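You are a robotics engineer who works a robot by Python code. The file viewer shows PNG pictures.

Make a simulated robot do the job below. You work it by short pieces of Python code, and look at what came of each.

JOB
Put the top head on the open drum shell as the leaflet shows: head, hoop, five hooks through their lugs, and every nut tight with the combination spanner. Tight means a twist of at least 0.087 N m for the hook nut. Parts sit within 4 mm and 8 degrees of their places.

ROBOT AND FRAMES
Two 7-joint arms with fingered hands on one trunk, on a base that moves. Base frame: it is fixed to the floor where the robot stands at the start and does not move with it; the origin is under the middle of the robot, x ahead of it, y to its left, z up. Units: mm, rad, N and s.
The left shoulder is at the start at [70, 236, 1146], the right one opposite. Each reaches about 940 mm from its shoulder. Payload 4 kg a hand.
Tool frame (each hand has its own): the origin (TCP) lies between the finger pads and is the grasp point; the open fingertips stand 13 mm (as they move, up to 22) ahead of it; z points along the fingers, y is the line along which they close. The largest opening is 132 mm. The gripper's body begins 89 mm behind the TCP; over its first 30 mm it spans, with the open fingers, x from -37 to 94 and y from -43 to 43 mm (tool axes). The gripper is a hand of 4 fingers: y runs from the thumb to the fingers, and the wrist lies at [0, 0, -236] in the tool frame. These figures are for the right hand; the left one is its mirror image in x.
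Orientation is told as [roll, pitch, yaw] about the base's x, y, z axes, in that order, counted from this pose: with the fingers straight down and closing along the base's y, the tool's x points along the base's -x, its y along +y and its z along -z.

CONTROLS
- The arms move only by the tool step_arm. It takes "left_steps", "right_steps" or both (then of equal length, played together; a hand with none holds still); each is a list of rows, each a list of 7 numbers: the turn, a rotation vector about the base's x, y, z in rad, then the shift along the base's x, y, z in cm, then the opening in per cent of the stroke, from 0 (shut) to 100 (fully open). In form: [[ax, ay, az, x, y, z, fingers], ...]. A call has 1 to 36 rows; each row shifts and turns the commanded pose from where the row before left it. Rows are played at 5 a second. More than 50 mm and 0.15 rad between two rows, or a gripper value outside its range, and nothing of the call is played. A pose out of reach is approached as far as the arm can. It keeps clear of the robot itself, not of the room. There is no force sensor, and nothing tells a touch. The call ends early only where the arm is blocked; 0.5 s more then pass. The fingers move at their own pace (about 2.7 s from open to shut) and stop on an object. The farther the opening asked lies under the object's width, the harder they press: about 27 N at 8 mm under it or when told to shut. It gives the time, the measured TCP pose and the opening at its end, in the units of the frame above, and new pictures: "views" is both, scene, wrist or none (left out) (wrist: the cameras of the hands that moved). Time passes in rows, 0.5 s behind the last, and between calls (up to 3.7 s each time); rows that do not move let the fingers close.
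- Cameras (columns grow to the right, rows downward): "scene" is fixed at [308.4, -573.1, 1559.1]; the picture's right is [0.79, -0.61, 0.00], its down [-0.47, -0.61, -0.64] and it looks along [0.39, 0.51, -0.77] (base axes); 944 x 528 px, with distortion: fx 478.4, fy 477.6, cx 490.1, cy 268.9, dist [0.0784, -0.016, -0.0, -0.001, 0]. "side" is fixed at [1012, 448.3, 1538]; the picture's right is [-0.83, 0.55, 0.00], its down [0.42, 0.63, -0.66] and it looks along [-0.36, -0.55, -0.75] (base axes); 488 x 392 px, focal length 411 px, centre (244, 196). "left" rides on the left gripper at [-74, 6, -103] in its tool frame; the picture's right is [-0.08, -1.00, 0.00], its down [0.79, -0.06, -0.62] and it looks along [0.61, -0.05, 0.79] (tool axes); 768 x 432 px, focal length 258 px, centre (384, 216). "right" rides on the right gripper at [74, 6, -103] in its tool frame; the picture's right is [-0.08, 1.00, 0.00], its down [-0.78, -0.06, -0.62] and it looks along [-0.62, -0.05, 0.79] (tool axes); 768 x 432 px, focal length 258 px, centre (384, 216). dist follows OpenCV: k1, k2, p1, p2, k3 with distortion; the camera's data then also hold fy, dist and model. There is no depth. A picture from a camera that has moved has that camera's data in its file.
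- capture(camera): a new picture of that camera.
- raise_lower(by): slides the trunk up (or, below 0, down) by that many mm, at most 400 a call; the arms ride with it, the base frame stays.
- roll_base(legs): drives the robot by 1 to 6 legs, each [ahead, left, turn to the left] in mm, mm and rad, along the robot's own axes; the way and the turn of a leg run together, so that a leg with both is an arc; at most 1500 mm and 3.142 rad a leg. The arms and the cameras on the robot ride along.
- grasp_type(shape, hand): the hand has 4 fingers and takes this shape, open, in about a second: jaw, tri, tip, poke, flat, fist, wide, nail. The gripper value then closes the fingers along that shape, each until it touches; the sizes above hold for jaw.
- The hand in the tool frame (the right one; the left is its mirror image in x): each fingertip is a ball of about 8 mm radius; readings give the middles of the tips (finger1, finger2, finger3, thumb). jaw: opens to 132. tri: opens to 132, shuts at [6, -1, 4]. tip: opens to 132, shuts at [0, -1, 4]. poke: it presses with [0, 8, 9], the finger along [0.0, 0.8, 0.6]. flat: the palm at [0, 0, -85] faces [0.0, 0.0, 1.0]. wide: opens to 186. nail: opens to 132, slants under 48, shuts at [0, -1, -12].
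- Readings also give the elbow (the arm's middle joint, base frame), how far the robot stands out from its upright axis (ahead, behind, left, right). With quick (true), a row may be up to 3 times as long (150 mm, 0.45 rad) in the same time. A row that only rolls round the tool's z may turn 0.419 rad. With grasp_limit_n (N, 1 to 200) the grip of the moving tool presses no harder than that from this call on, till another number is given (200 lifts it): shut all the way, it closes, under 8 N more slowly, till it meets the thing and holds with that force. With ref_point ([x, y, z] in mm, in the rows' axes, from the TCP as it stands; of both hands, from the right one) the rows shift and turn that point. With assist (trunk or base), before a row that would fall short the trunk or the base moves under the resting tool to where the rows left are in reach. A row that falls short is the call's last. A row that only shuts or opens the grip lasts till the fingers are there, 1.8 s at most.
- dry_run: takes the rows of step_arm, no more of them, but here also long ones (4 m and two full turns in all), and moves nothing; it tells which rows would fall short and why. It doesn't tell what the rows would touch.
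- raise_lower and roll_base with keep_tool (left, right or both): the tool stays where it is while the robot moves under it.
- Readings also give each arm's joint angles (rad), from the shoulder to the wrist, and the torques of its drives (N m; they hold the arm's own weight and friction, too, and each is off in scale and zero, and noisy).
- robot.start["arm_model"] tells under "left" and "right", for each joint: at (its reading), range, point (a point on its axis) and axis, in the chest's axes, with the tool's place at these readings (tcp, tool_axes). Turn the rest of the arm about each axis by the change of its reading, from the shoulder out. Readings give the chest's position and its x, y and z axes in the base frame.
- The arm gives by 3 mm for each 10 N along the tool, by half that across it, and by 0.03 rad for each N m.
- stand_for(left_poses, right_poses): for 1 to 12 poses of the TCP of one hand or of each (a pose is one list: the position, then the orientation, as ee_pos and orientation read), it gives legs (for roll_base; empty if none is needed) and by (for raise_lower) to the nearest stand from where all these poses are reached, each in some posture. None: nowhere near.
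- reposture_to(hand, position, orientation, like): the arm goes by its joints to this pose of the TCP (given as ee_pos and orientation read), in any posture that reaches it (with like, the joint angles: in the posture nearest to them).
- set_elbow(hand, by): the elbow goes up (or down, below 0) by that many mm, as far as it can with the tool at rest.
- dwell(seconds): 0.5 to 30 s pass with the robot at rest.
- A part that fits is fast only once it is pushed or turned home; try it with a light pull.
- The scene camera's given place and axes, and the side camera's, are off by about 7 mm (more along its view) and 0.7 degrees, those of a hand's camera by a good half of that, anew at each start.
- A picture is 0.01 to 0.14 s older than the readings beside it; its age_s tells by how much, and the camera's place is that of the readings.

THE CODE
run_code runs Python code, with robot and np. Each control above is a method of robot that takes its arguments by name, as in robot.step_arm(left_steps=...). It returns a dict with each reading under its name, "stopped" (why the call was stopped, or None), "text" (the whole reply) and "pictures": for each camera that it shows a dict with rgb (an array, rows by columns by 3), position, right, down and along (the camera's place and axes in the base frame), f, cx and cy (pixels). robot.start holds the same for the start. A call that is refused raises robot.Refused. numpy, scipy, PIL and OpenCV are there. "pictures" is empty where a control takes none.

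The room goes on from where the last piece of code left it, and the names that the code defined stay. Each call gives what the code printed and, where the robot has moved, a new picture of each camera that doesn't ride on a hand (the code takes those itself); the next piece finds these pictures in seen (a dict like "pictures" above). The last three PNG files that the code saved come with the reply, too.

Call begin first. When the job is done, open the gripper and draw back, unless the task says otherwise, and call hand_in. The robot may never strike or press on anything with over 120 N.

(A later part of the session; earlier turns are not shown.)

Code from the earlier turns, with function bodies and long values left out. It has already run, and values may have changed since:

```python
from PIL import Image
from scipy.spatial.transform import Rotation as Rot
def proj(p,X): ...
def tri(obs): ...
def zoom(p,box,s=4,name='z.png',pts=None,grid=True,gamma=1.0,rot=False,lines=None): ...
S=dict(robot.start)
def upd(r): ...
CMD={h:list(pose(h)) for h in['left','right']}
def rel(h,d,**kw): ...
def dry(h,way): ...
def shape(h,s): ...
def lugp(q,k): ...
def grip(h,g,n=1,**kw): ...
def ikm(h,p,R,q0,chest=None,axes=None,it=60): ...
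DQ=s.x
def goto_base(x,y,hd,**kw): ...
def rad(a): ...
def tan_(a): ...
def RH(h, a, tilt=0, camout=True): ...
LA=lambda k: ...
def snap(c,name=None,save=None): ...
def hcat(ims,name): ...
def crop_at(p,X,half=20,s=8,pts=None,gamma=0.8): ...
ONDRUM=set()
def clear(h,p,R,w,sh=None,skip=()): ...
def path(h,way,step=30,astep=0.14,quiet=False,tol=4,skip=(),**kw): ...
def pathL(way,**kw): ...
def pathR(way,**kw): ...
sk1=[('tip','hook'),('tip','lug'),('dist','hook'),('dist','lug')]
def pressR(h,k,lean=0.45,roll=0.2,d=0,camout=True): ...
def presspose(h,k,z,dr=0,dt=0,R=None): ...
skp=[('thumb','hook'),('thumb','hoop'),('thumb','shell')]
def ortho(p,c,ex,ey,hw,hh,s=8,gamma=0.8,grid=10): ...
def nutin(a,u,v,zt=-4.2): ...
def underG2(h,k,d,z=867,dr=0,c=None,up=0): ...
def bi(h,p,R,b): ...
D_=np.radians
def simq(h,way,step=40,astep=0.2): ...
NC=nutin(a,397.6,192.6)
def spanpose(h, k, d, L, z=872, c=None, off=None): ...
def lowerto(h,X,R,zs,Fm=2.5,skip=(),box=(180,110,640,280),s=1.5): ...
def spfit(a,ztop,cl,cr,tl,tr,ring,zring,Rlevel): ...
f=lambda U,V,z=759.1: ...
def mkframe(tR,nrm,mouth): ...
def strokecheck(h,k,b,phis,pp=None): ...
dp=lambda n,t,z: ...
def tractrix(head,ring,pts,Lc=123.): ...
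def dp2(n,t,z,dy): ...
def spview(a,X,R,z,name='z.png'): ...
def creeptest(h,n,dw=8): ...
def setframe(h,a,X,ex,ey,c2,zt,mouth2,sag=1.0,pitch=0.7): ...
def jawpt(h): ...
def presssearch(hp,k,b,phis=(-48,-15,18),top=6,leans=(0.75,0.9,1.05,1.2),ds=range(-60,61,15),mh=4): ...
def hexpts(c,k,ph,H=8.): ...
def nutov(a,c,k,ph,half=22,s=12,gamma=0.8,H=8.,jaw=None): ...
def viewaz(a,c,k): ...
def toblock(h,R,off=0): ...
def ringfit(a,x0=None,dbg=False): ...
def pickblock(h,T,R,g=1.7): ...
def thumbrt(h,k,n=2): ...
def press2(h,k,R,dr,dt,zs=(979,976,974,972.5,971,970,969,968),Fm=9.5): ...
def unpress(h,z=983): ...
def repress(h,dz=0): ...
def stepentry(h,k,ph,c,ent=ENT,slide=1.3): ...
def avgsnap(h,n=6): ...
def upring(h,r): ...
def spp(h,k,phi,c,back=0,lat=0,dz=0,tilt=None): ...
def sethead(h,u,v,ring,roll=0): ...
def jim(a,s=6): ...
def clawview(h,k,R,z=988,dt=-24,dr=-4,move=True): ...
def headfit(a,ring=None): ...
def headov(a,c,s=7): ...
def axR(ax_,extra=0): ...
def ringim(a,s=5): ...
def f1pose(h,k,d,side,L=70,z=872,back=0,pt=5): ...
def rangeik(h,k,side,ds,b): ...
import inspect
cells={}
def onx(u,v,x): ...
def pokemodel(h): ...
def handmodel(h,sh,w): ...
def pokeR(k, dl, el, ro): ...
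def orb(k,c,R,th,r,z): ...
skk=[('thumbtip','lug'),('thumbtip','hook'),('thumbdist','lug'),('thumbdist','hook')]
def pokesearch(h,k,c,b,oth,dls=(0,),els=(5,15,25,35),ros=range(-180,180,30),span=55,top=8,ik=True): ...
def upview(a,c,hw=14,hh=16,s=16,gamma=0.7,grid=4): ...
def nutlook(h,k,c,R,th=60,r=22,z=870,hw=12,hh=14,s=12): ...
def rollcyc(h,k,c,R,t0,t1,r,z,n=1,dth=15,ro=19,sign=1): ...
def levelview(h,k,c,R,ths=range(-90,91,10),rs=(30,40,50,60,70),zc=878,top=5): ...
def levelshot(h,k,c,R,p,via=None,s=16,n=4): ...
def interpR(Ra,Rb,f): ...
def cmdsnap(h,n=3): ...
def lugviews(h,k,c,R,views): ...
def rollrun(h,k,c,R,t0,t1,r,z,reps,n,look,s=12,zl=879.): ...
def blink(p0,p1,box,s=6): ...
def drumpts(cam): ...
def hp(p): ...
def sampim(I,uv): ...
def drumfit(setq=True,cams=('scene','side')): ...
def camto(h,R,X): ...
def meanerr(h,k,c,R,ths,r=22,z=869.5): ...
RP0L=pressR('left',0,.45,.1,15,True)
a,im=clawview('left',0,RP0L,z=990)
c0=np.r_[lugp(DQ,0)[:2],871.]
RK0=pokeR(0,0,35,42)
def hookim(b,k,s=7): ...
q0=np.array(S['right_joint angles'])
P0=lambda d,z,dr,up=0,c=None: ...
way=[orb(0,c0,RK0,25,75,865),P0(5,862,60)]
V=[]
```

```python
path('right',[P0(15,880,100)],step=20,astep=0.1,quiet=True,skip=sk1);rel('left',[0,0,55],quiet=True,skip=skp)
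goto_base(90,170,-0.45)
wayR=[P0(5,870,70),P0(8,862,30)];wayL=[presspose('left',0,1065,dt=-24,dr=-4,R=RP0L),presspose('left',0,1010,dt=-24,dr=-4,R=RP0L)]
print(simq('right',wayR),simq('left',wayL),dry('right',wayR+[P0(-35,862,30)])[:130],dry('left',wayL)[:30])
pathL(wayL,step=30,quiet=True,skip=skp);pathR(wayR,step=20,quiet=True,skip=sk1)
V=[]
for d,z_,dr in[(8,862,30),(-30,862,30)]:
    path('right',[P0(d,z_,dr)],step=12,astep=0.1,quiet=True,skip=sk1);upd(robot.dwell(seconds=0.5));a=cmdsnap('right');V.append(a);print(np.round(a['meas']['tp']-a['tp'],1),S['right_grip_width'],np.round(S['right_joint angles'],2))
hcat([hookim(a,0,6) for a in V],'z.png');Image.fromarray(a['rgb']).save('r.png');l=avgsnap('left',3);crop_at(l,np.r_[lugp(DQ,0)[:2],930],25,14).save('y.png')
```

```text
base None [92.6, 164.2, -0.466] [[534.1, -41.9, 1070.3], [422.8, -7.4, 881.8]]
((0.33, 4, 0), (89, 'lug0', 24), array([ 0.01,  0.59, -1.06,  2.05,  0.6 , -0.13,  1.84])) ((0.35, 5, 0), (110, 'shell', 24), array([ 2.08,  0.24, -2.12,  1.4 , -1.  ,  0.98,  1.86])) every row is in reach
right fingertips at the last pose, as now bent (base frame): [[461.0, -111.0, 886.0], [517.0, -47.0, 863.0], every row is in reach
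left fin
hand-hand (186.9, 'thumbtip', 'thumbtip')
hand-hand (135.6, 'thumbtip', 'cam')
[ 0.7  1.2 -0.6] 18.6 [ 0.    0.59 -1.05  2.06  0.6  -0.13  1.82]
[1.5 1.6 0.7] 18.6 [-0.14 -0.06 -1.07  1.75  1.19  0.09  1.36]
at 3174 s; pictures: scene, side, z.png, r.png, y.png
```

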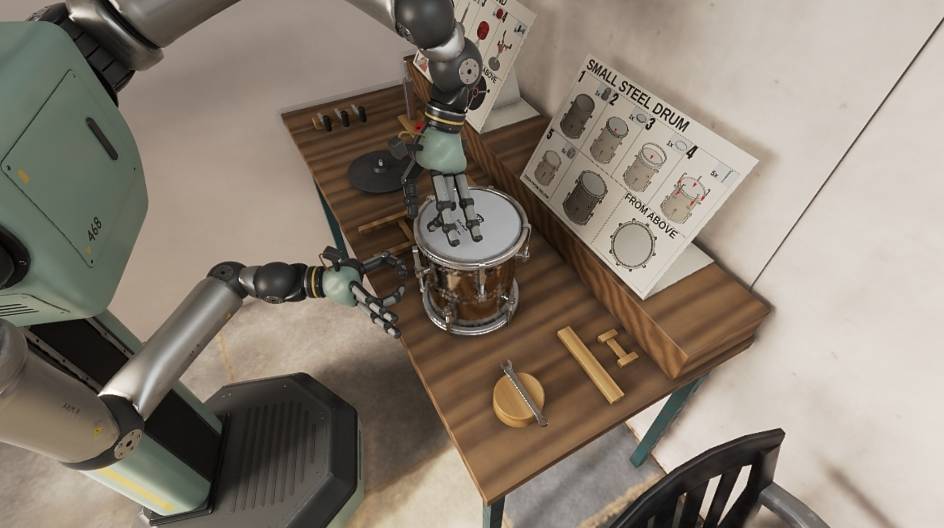

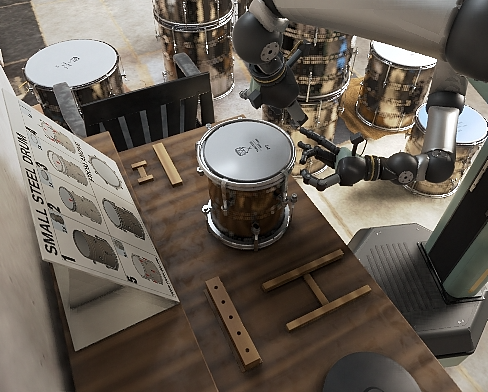

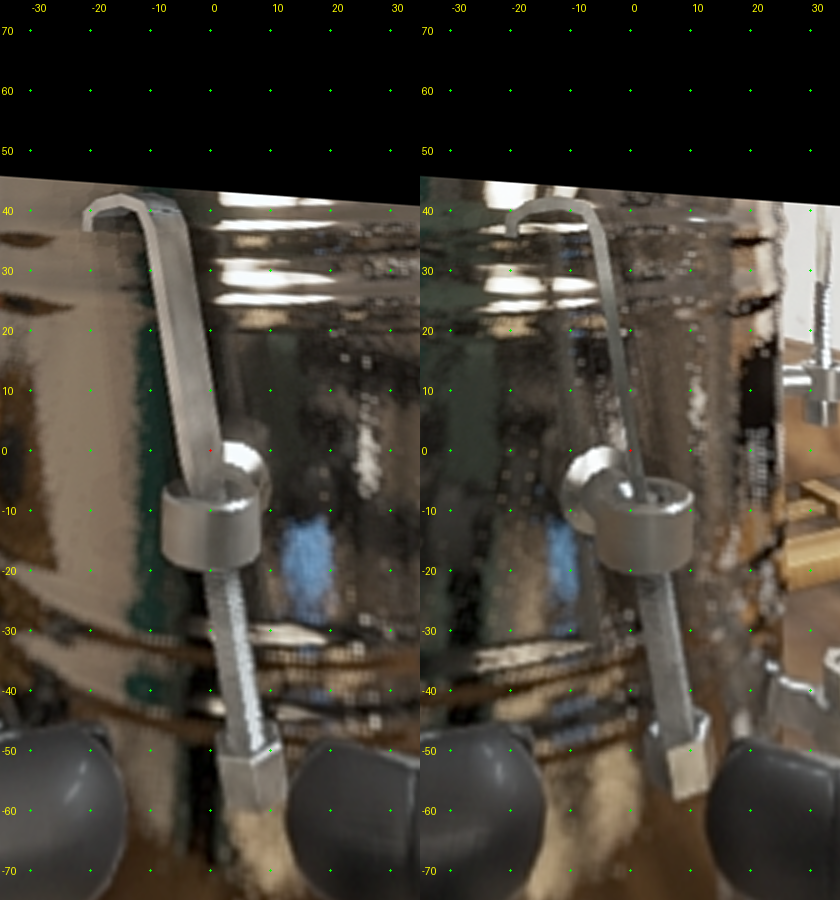

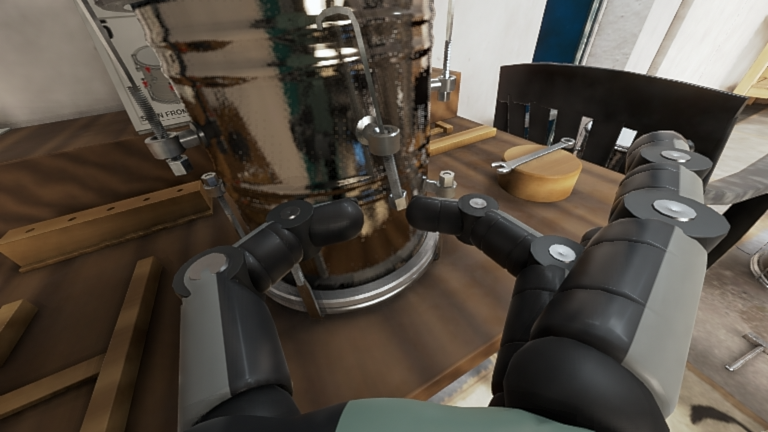

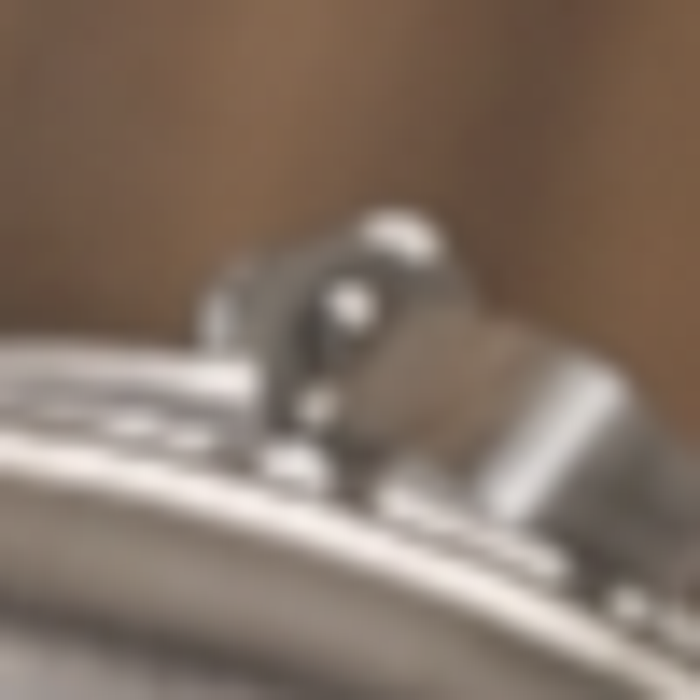

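```python
def orthoobs(a,c,x,y):
    vd=a['position']-c;vd[2]=0;vd/=np.linalg.norm(vd);u,v=proj(a,c+x*np.cross([0,0,1],vd)+[0,0,y])[0];return (a,u,v)
cH=np.r_[lugp(DQ,0)[:2],895]
def rt(X,k):v=X-np.r_[lugp(DQ,k)[:2],0];return np.round([v@rad(LA(k)),v@tan_(LA(k)),v[2]],1)
TT={}
for nm,p1,p2 in[('lug',(0.2,-12),(2.2,-12)),('nut',(6.9,-54),(8.2,-51.5)),('top',(-7.6,37),(-5.6,37))]:
    X,e=tri([orthoobs(V[0],cH,*p1),orthoobs(V[1],cH,*p2)]);TT[nm]=X;print(nm,rt(X,0),e)
ax=(TT['lug']-TT['nut']);ax/=np.linalg.norm(ax);St=TT['nut']+ax*(862-TT['nut'][2])/ax[2];print(rt(St,0),np.round([ax@rad(LA(0)),ax@tan_(LA(0))],3))
NS=np.array([0,-1.5,-11.])
def gp(X,d,dr=0,up=0,N=NS,rl=0):
    a_=LA(0)+D_(d);R=Rot.from_rotvec(rad(a_)*D_(rl)).as_matrix()@RH('right',a_,np.pi/2-D_(up),camout=False);return np.array(X)+dr*rad(a_)-R@N,R
print([(d,clear('right',*gp(St,d),6,skip=sk1),clear('right',*gp(St,d),18,skip=sk1)) for d in(-35,-30,-25,0,5,10)])
path('right',[gp(St,5,30),gp(St,5,12)],step=12,astep=0.1,quiet=True,skip=sk1);a1=snap('right');path('right',[gp(St,5,0)],step=4,quiet=True,skip=sk1,tol=1);a2=snap('right')
hcat([zoom(a,(330,90,440,240),5,None,gamma=0.7,grid=False) for a in(a1,a2)],'z.png')
```

```text
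lug [  3.2   0.8 884.1] [array([-0. ,  0.3]), array([-0.1, -0.3])]
nut [  3.5   7.3 843.9] [array([-0.1,  0.8]), array([-0.2, -0.8])]
top [  2.3  -7.2 932. ] [array([-0. , -0.1]), array([0. , 0.1])]
[  3.3   4.4 862. ] [-0.007 -0.161]
[(-35, (4.5, 'thumbdist', 'shell'), (2.6, 'thumbdist', 'shell')), (-30, (6.6, 'thumbdist', 'shell'), (4.4, 'thumbtip', 'shell')), (-25, (7.8, 'thumbtip', 'shell'), (5.7, 'thumbtip', 'shell')), (0, (11.5, 'sparetip', 'low0'), (12.9, 'thumbtip', 'shell')), (5, (8.2, 'sparedist', 'low0'), (14.3, 'thumbtip', 'shell')), (10, (4.3, 'sparedist', 'low0'), (13.0, 'fintip', 'shell'))]
at 3177 s; pictures: scene, side, z.png
```

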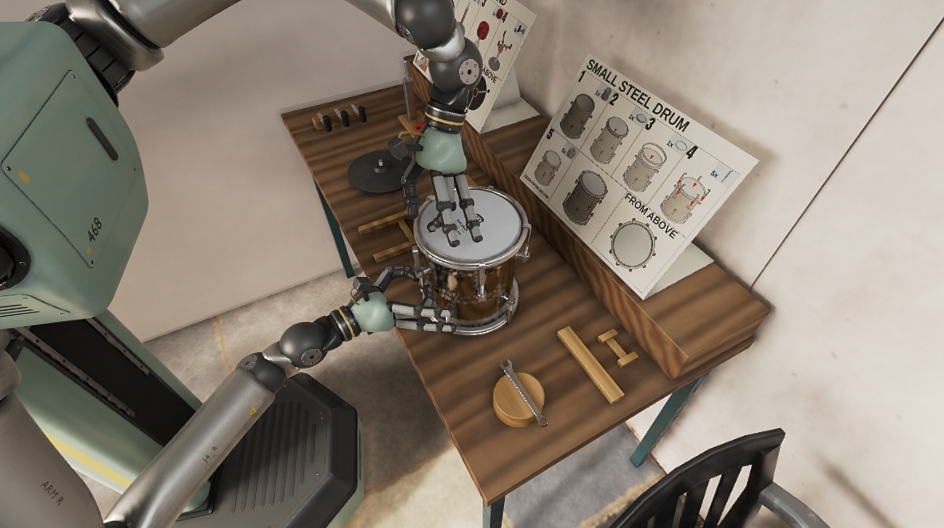

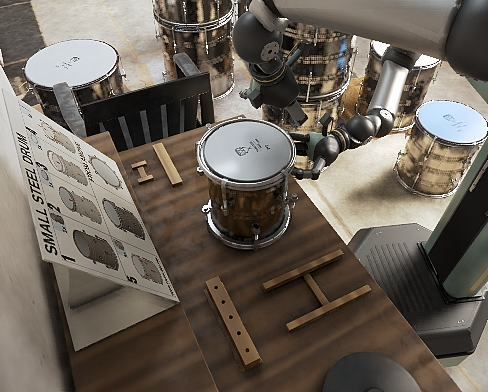

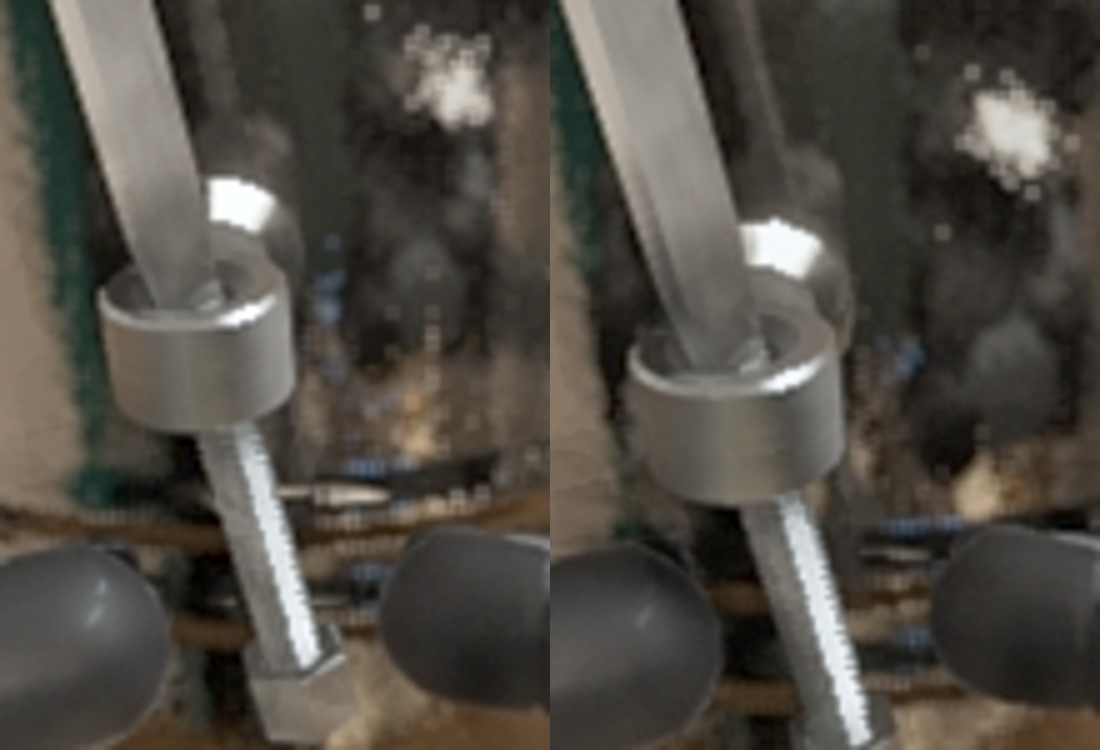

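```python
L0=TT['lug'].copy();U=np.r_[L0[:2],865.5]
grip('right',0,3,grasp_limit_n=5);print(S['right_grip_width']);a1=snap('right')
path('right',[gp(U,5)],step=2,quiet=True,skip=sk1,tol=1);a2=snap('right');print(S['right_grip_width'])
path('right',[gp(U,d) for d in(-3,-11,-19,-28)],step=5,astep=0.075,quiet=True,skip=sk1,tol=1);a3=snap('right');print(S['right_grip_width'])
hcat([zoom(a,(300,0,440,240),3.4,None,gamma=0.7,grid=False) for a in(a1,a2,a3)],'z.png');l=avgsnap('left',3);crop_at(l,np.r_[lugp(DQ,0)[:2],930],25,10).save('y.png')
```

```text
1.4
1.3
1.0
at 3182 s; pictures: scene, side, z.png, y.png
```

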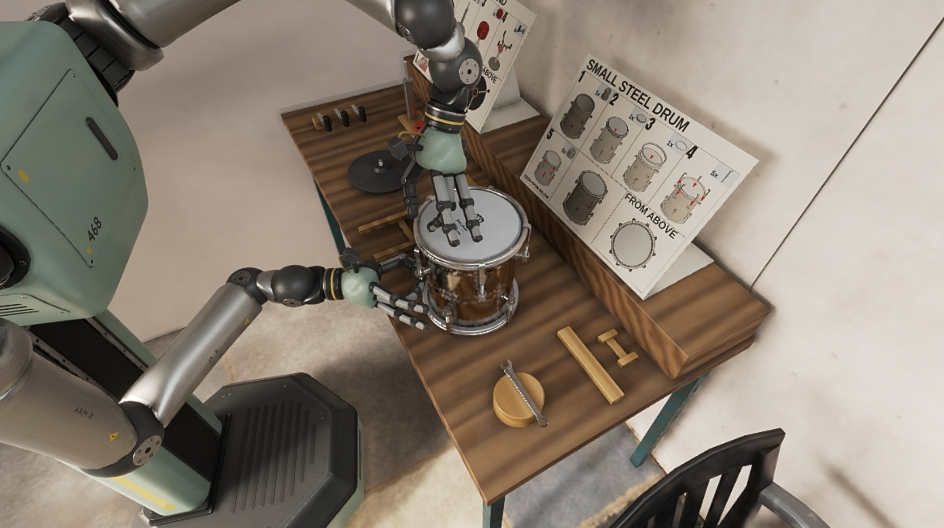

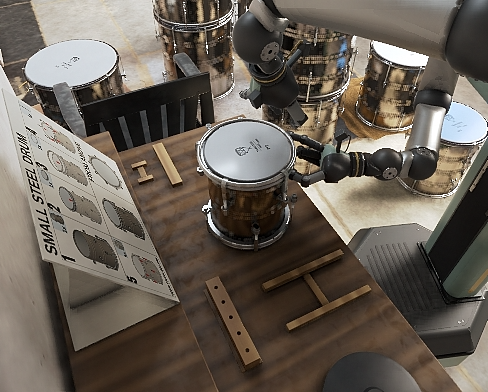

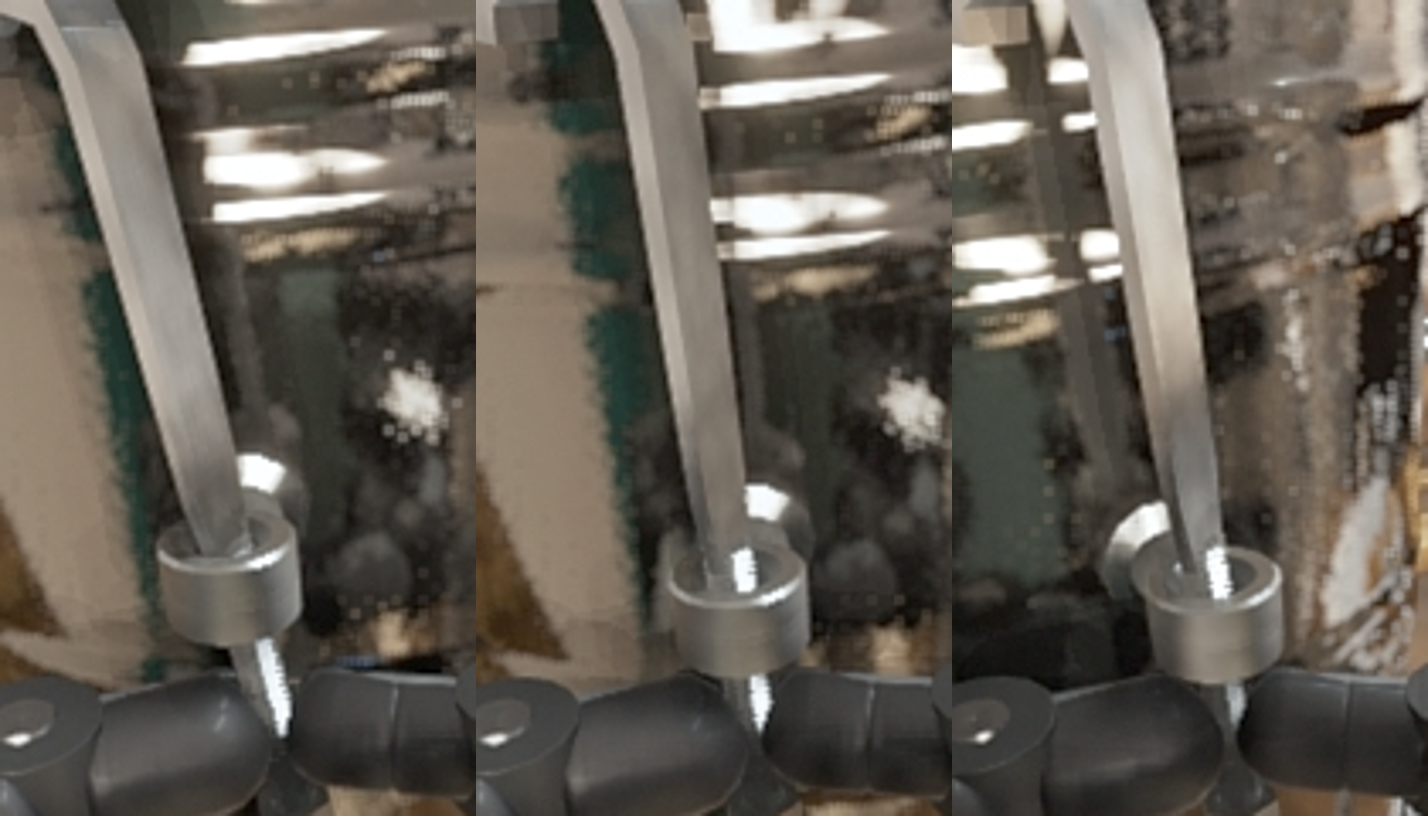

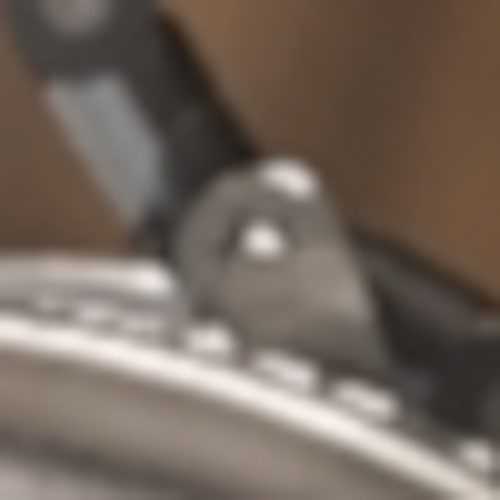

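```python
path('right',[gp(U-[0,0,3.5],-28)],step=2,quiet=True,skip=sk1,tol=1);grip('right',14,4)
V=[]
for d,dr in[(-28,22),(8,22)]:
    path('right',[gp(U,d,dr)],step=8,astep=0.1,quiet=True,skip=sk1,tol=1);upd(robot.dwell(seconds=0.5));V.append(cmdsnap('right'))
hcat([hookim(a,0,6) for a in V],'z.png')
```

```text
at 3189 s; pictures: scene, side, z.png
```

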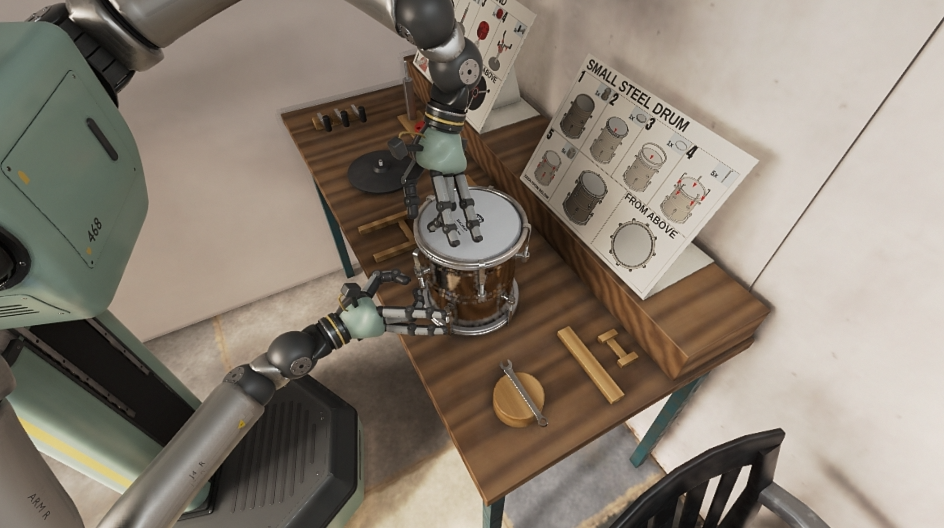

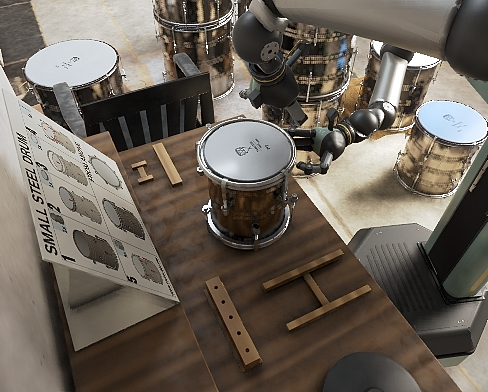

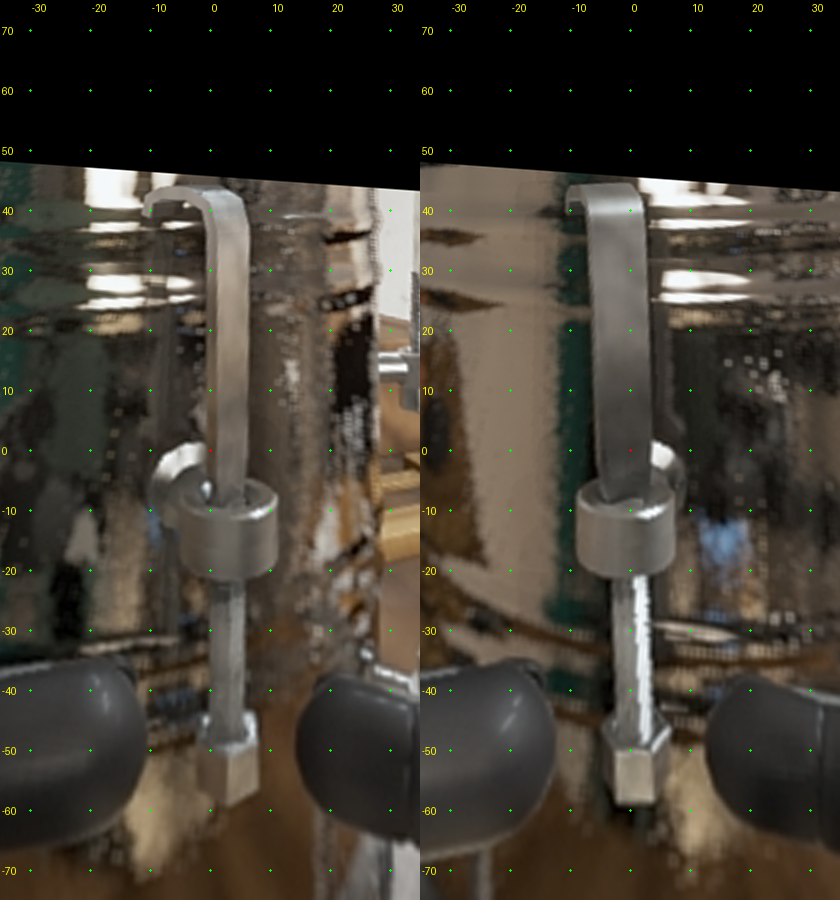

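```python
for nm,p1,p2 in[('lug',(3.0,-12.5),(-0.7,-12.5)),('nut',(3.0,-52.3),(1.0,-52.5)),('top',(3.1,36),(-2.1,36))]:
    X,e=tri([orthoobs(V[0],cH,*p1),orthoobs(V[1],cH,*p2)]);TT[nm]=X;print(nm,rt(X,0),e)
print([(np.round(a['meas']['tp']-a['tp'],1),np.round(Rot.from_matrix(a['meas']['tR']@a['tR'].T).as_rotvec(),3)) for a in V])
x=drumfit(False)
a,im=clawview('left',0,RP0L,z=995);print(np.round(a['tp']-CMD['left'][0],1));im.save('y.png')
```

```text
lug [  5.9   0.5 885.1] [array([-0.1, -0.3]), array([-0. ,  0.3])]
nut [  3.5   1.6 845.1] [array([-0.1, -0.5]), array([-0.1,  0.5])]
top [  8.1  -0.4 931.4] [array([-0., -0.]), array([0., 0.])]
[(array([3.1, 1.7, 0.7]), array([ 0.   , -0.003,  0.004])), (array([1.3, 0.4, 0.5]), array([ 0.003,  0.001, -0.001]))]
drum shift [ 6.5 -5.6] deg 5.93 cost 4.153 [array([ 7.8, -5.7,  9.3]), array([ 6.1, -5.6, 10. ])]
[-0.8 -0.3  0.9]
at 3190 s; pictures: scene, side, y.png
```

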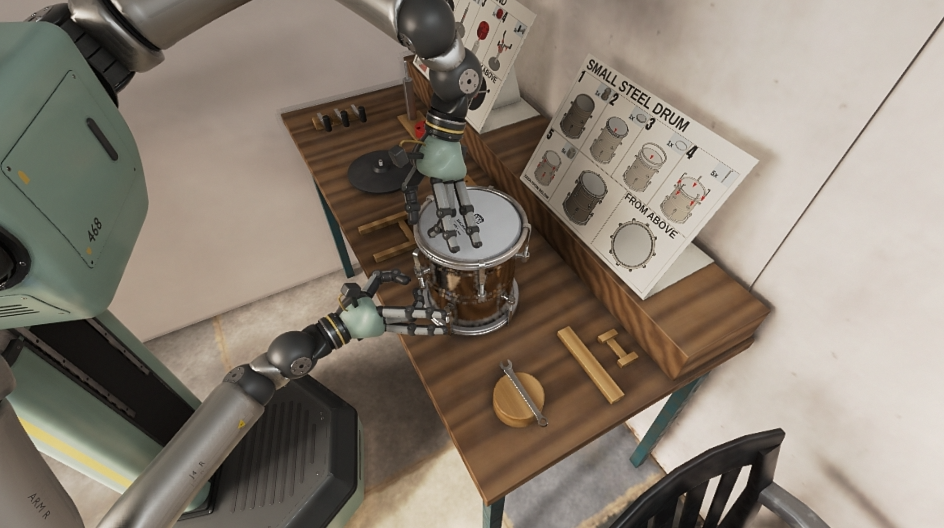

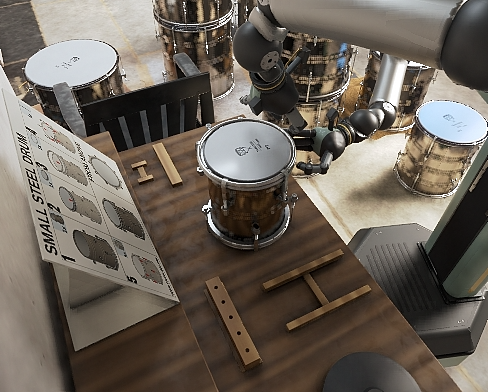

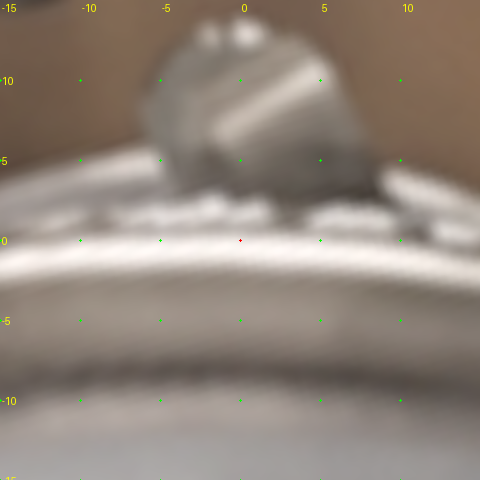

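```python
U1=np.r_[L0[:2],862]+0.5*tan_(LA(0))-1.5*rad(LA(0))
path('right',[gp(U1,5,12),gp(U1,5,0)],step=5,quiet=True,skip=sk1,tol=1);a1=snap('right')
grip('right',0,3,grasp_limit_n=5);print(S['right_grip_width'])
U2=np.r_[L0[:2],864.5]-1.0*rad(LA(0))
path('right',[gp(U2,5)]+[gp(U2,d) for d in(-3,-11,-19,-25)]+[gp(U2-[0,0,2.5],-25)],step=3,astep=0.075,quiet=True,skip=sk1,tol=1);a3=snap('right');print(S['right_grip_width']);grip('right',14,4)
path('right',[gp(U,-25,22)],step=8,quiet=True,skip=sk1,tol=1)
V=[]
for d,dr in[(-28,25),(10,25)]:
    path('right',[gp(U+[0,0,35],d,dr)],step=10,astep=0.1,quiet=True,skip=sk1,tol=1);upd(robot.dwell(seconds=0.5));V.append(cmdsnap('right'));print(np.round(V[-1]['meas']['tp']-V[-1]['tp'],1))
hcat([hookim(a['meas'],0,6) for a in V],'z.png');a,im=clawview('left',0,RP0L,move=False);im.save('y.png')
```

```text
2.3
2.3
[ 0.7  1.3 -0.1]
[ 0.7 -0.8  0.6]
at 3203 s; pictures: scene, side, z.png, y.png
```

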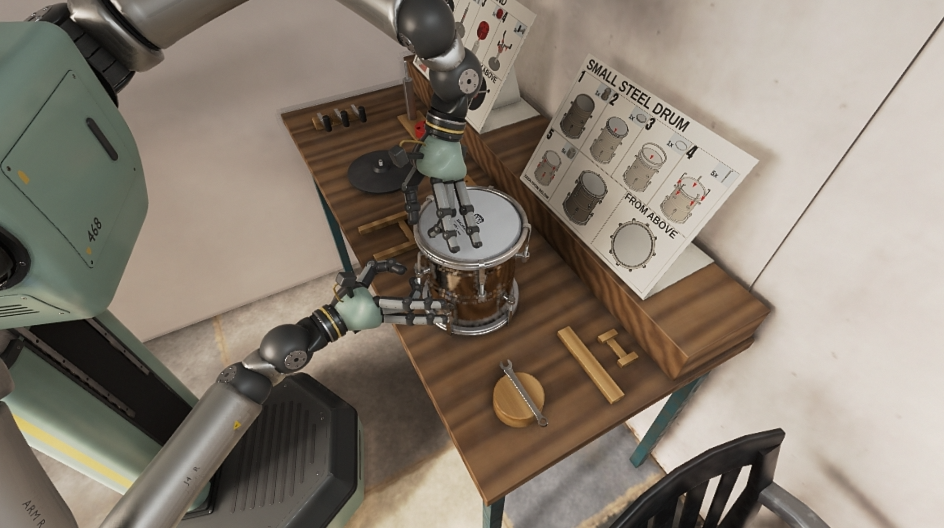

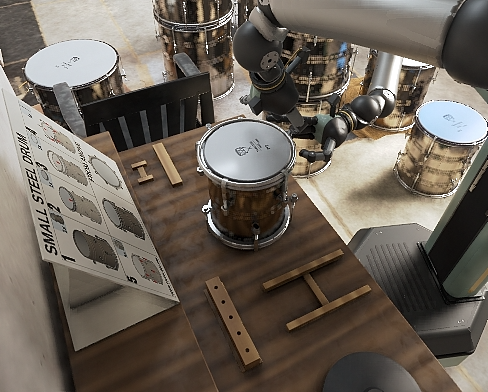

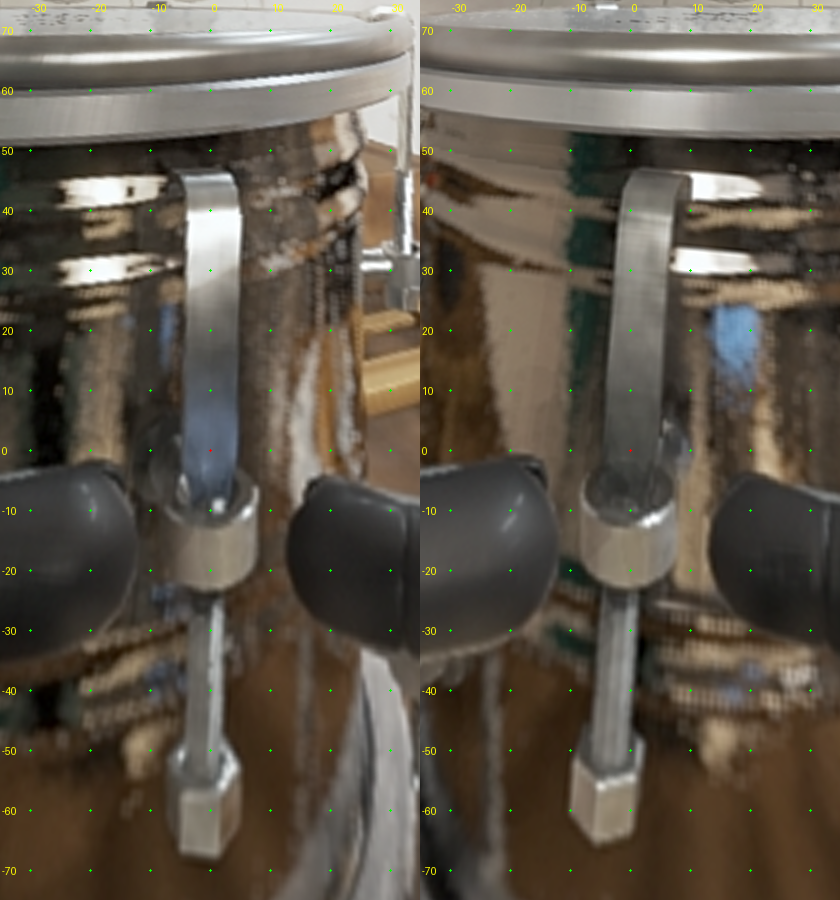

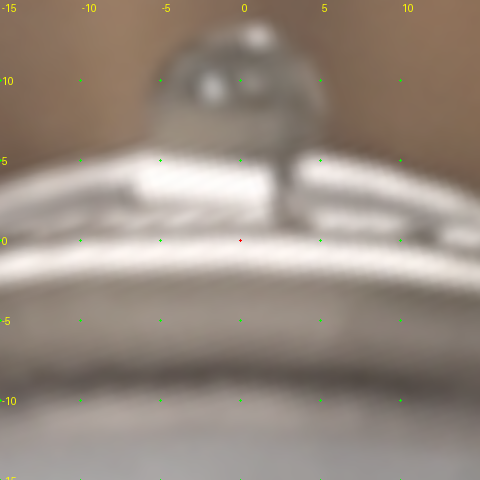

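```python
for nm,p1,p2 in[('lug',(0.3,-13),(-0.3,-13)),('nut',(-0.7,-59),(-3.8,-57.3)),('strap',(0.2,17),(1.2,17)),('top',(0.6,45.5),(3.2,45.5))]:
    X,e=tri([orthoobs(V[0]['meas'],cH,*p1),orthoobs(V[1]['meas'],cH,*p2)]);TT[nm]=X;print(nm,rt(X,0),e)
EC=np.array([1.0,0.5,0.3]);NG=np.array([0,-1.5,-6.5])
Gs=TT['strap']-EC-0.5*rad(LA(0));Lc=TT['lug']-EC
def hookp(s,th,d=-4,off=0,tt=0,N=None):
    # grip point s mm up the hook from the lug centre, top leaning outward by th
    N=NG if N is None else N;Rt=Rot.from_rotvec(tan_(LA(0))*D_(th)).as_matrix();R=Rt@RH('right',LA(0)+D_(d),np.pi/2,camout=False)
    return Lc+off*rad(LA(0))+tt*tan_(LA(0))+s*Rt[:,2]-R@N,R
print([(s_,th,clear('right',*hookp(s_,th),4,skip=sk1)) for s_,th in((27,-3),(30,11),(57,11),(58,5),(58,0),(55,0))])
path('right',[gp(Gs,-4,14,N=NG),gp(Gs,-4,0,N=NG)],step=6,astep=0.1,quiet=True,skip=sk1,tol=1);a1=snap('right')
grip('right',1.7,4,grasp_limit_n=6);print(S['right_grip_width']);a2=snap('right')
hcat([zoom(a,(320,110,450,290),5,None,gamma=0.7,grid=False) for a in(a1,a2)],'z.png');a,im=clawview('left',0,RP0L,move=False);crop_at(a,np.r_[lugp(DQ,0)[:2],930],35,10).save('y.png')
```

```text
lug [  0.9  -0.1 882.7] [array([0., 0.]), array([ 0., -0.])]
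nut [  4.4  -2.7 841.8] [array([0., 0.]), array([ 0., -0.])]
strap [ -1.5   0.9 911.3] [array([-0.1, -0.2]), array([-0. ,  0.2])]
top [ -3.8   2.4 939.5] [array([-0.1, -0.4]), array([0. , 0.4])]
[(27, -3, (13.5, 'thumbtip', 'shell')), (30, 11, (20.6, 'thumbtip', 'shell')), (57, 11, (15.2, 'thumbtip', 'flange')), (58, 5, (9.0, 'thumbtip', 'flange')), (58, 0, (4.2, 'thumbtip', 'flange')), (55, 0, (5.8, 'thumbtip', 'flange'))]
1.0
at 3207 s; pictures: scene, side, z.png, y.png
```

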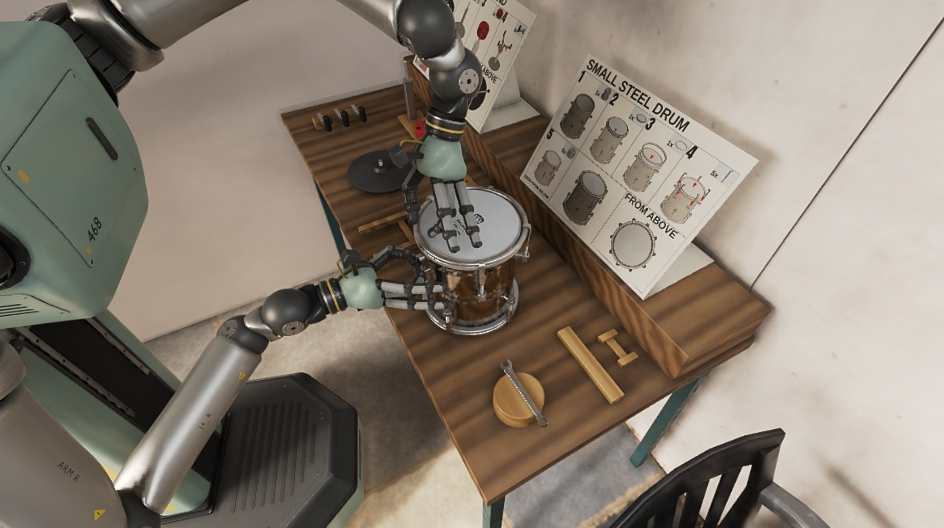

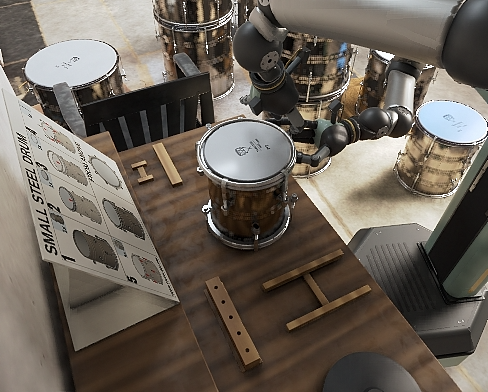

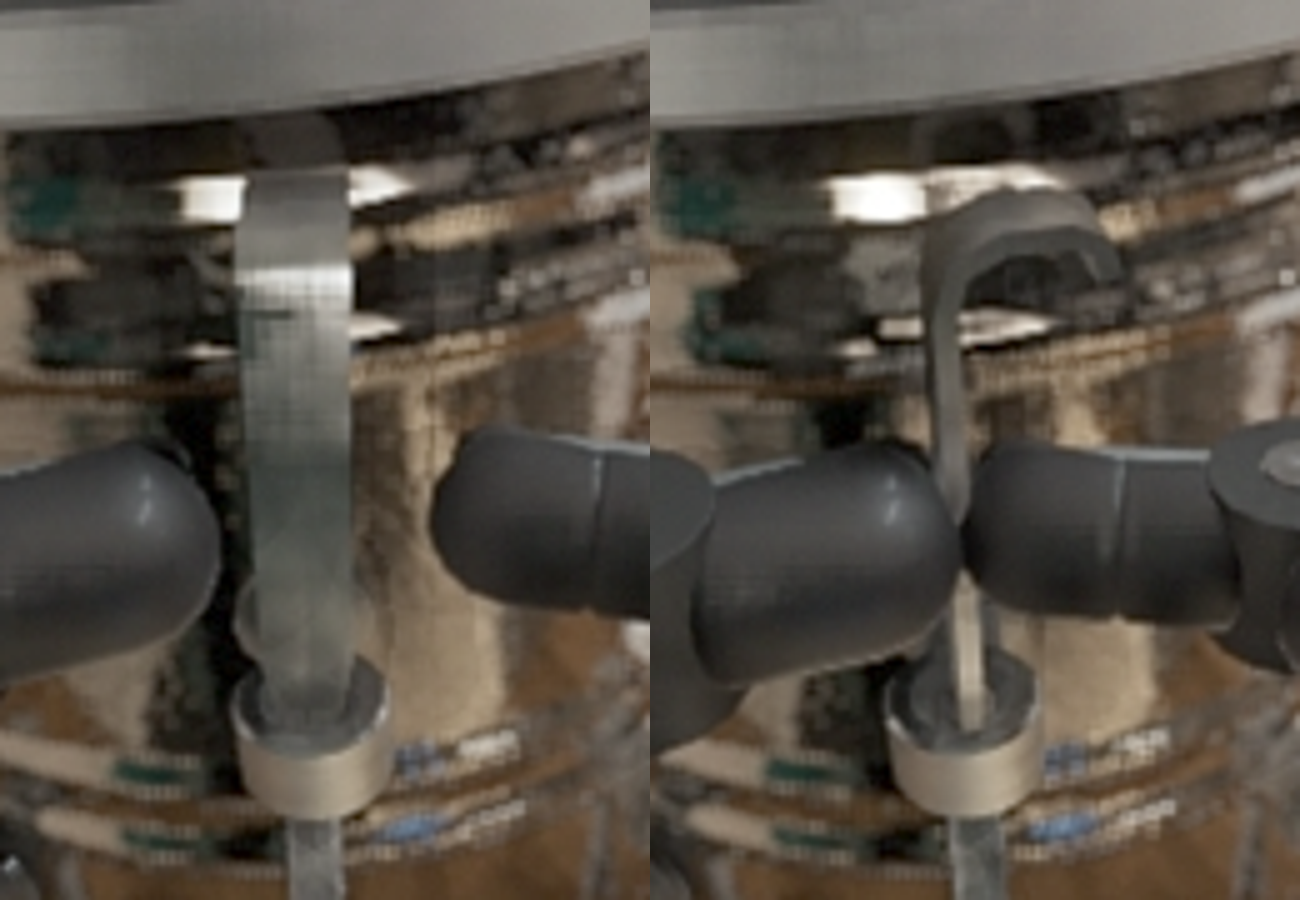

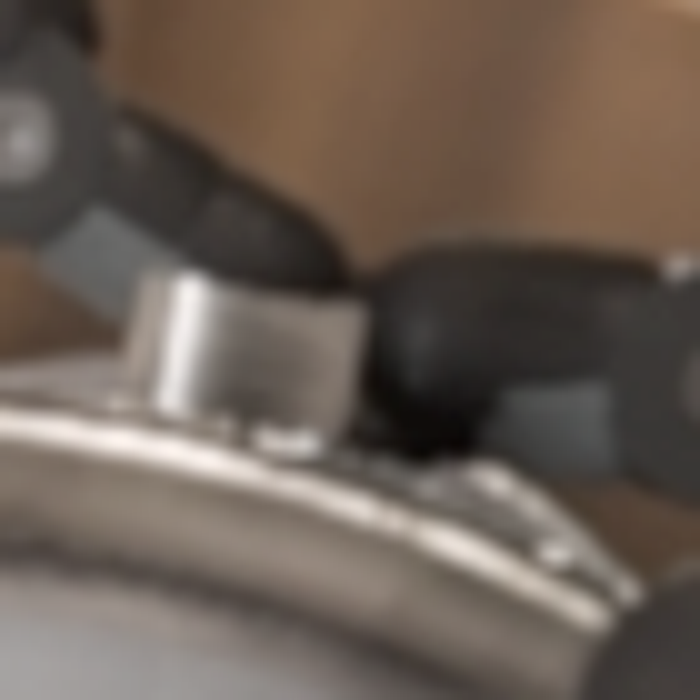

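```python
path('left',[presspose('left',0,1015,dt=-24,dr=8,R=RP0L)],step=20,skip=skp,quiet=True)
way=[hookp(31,0),hookp(35,9),hookp(45,13),hookp(52,14),hookp(59,14)];print(simq('right',way))
path('right',way,step=4,astep=0.05,quiet=True,skip=sk1,tol=1);print(S['right_grip_width']);upd(robot.dwell(seconds=0.5))
b=avgsnap('right',2);Image.fromarray(b['rgb']).save('r.png');a=avgsnap('left',3);Image.fromarray(a['rgb']).save('l.png')
Xc=np.r_[lugp(DQ,0)[:2],967]+20*rad(LA(0));hcat([zoom(b,(320,110,450,290),3.5,None,gamma=0.7,grid=False),ortho(a,Xc,-tan_(LA(0)),rad(LA(0)),26,26,s=12,grid=5,gamma=0.7)],'z.png')
```

```text
((0.43, 4, 0), (60, 'lug0', 24), array([ 0.03,  0.39, -1.1 ,  2.02,  0.85,  0.02,  1.64]))
0.0
at 3211 s; pictures: scene, side, r.png, l.png, z.png
```

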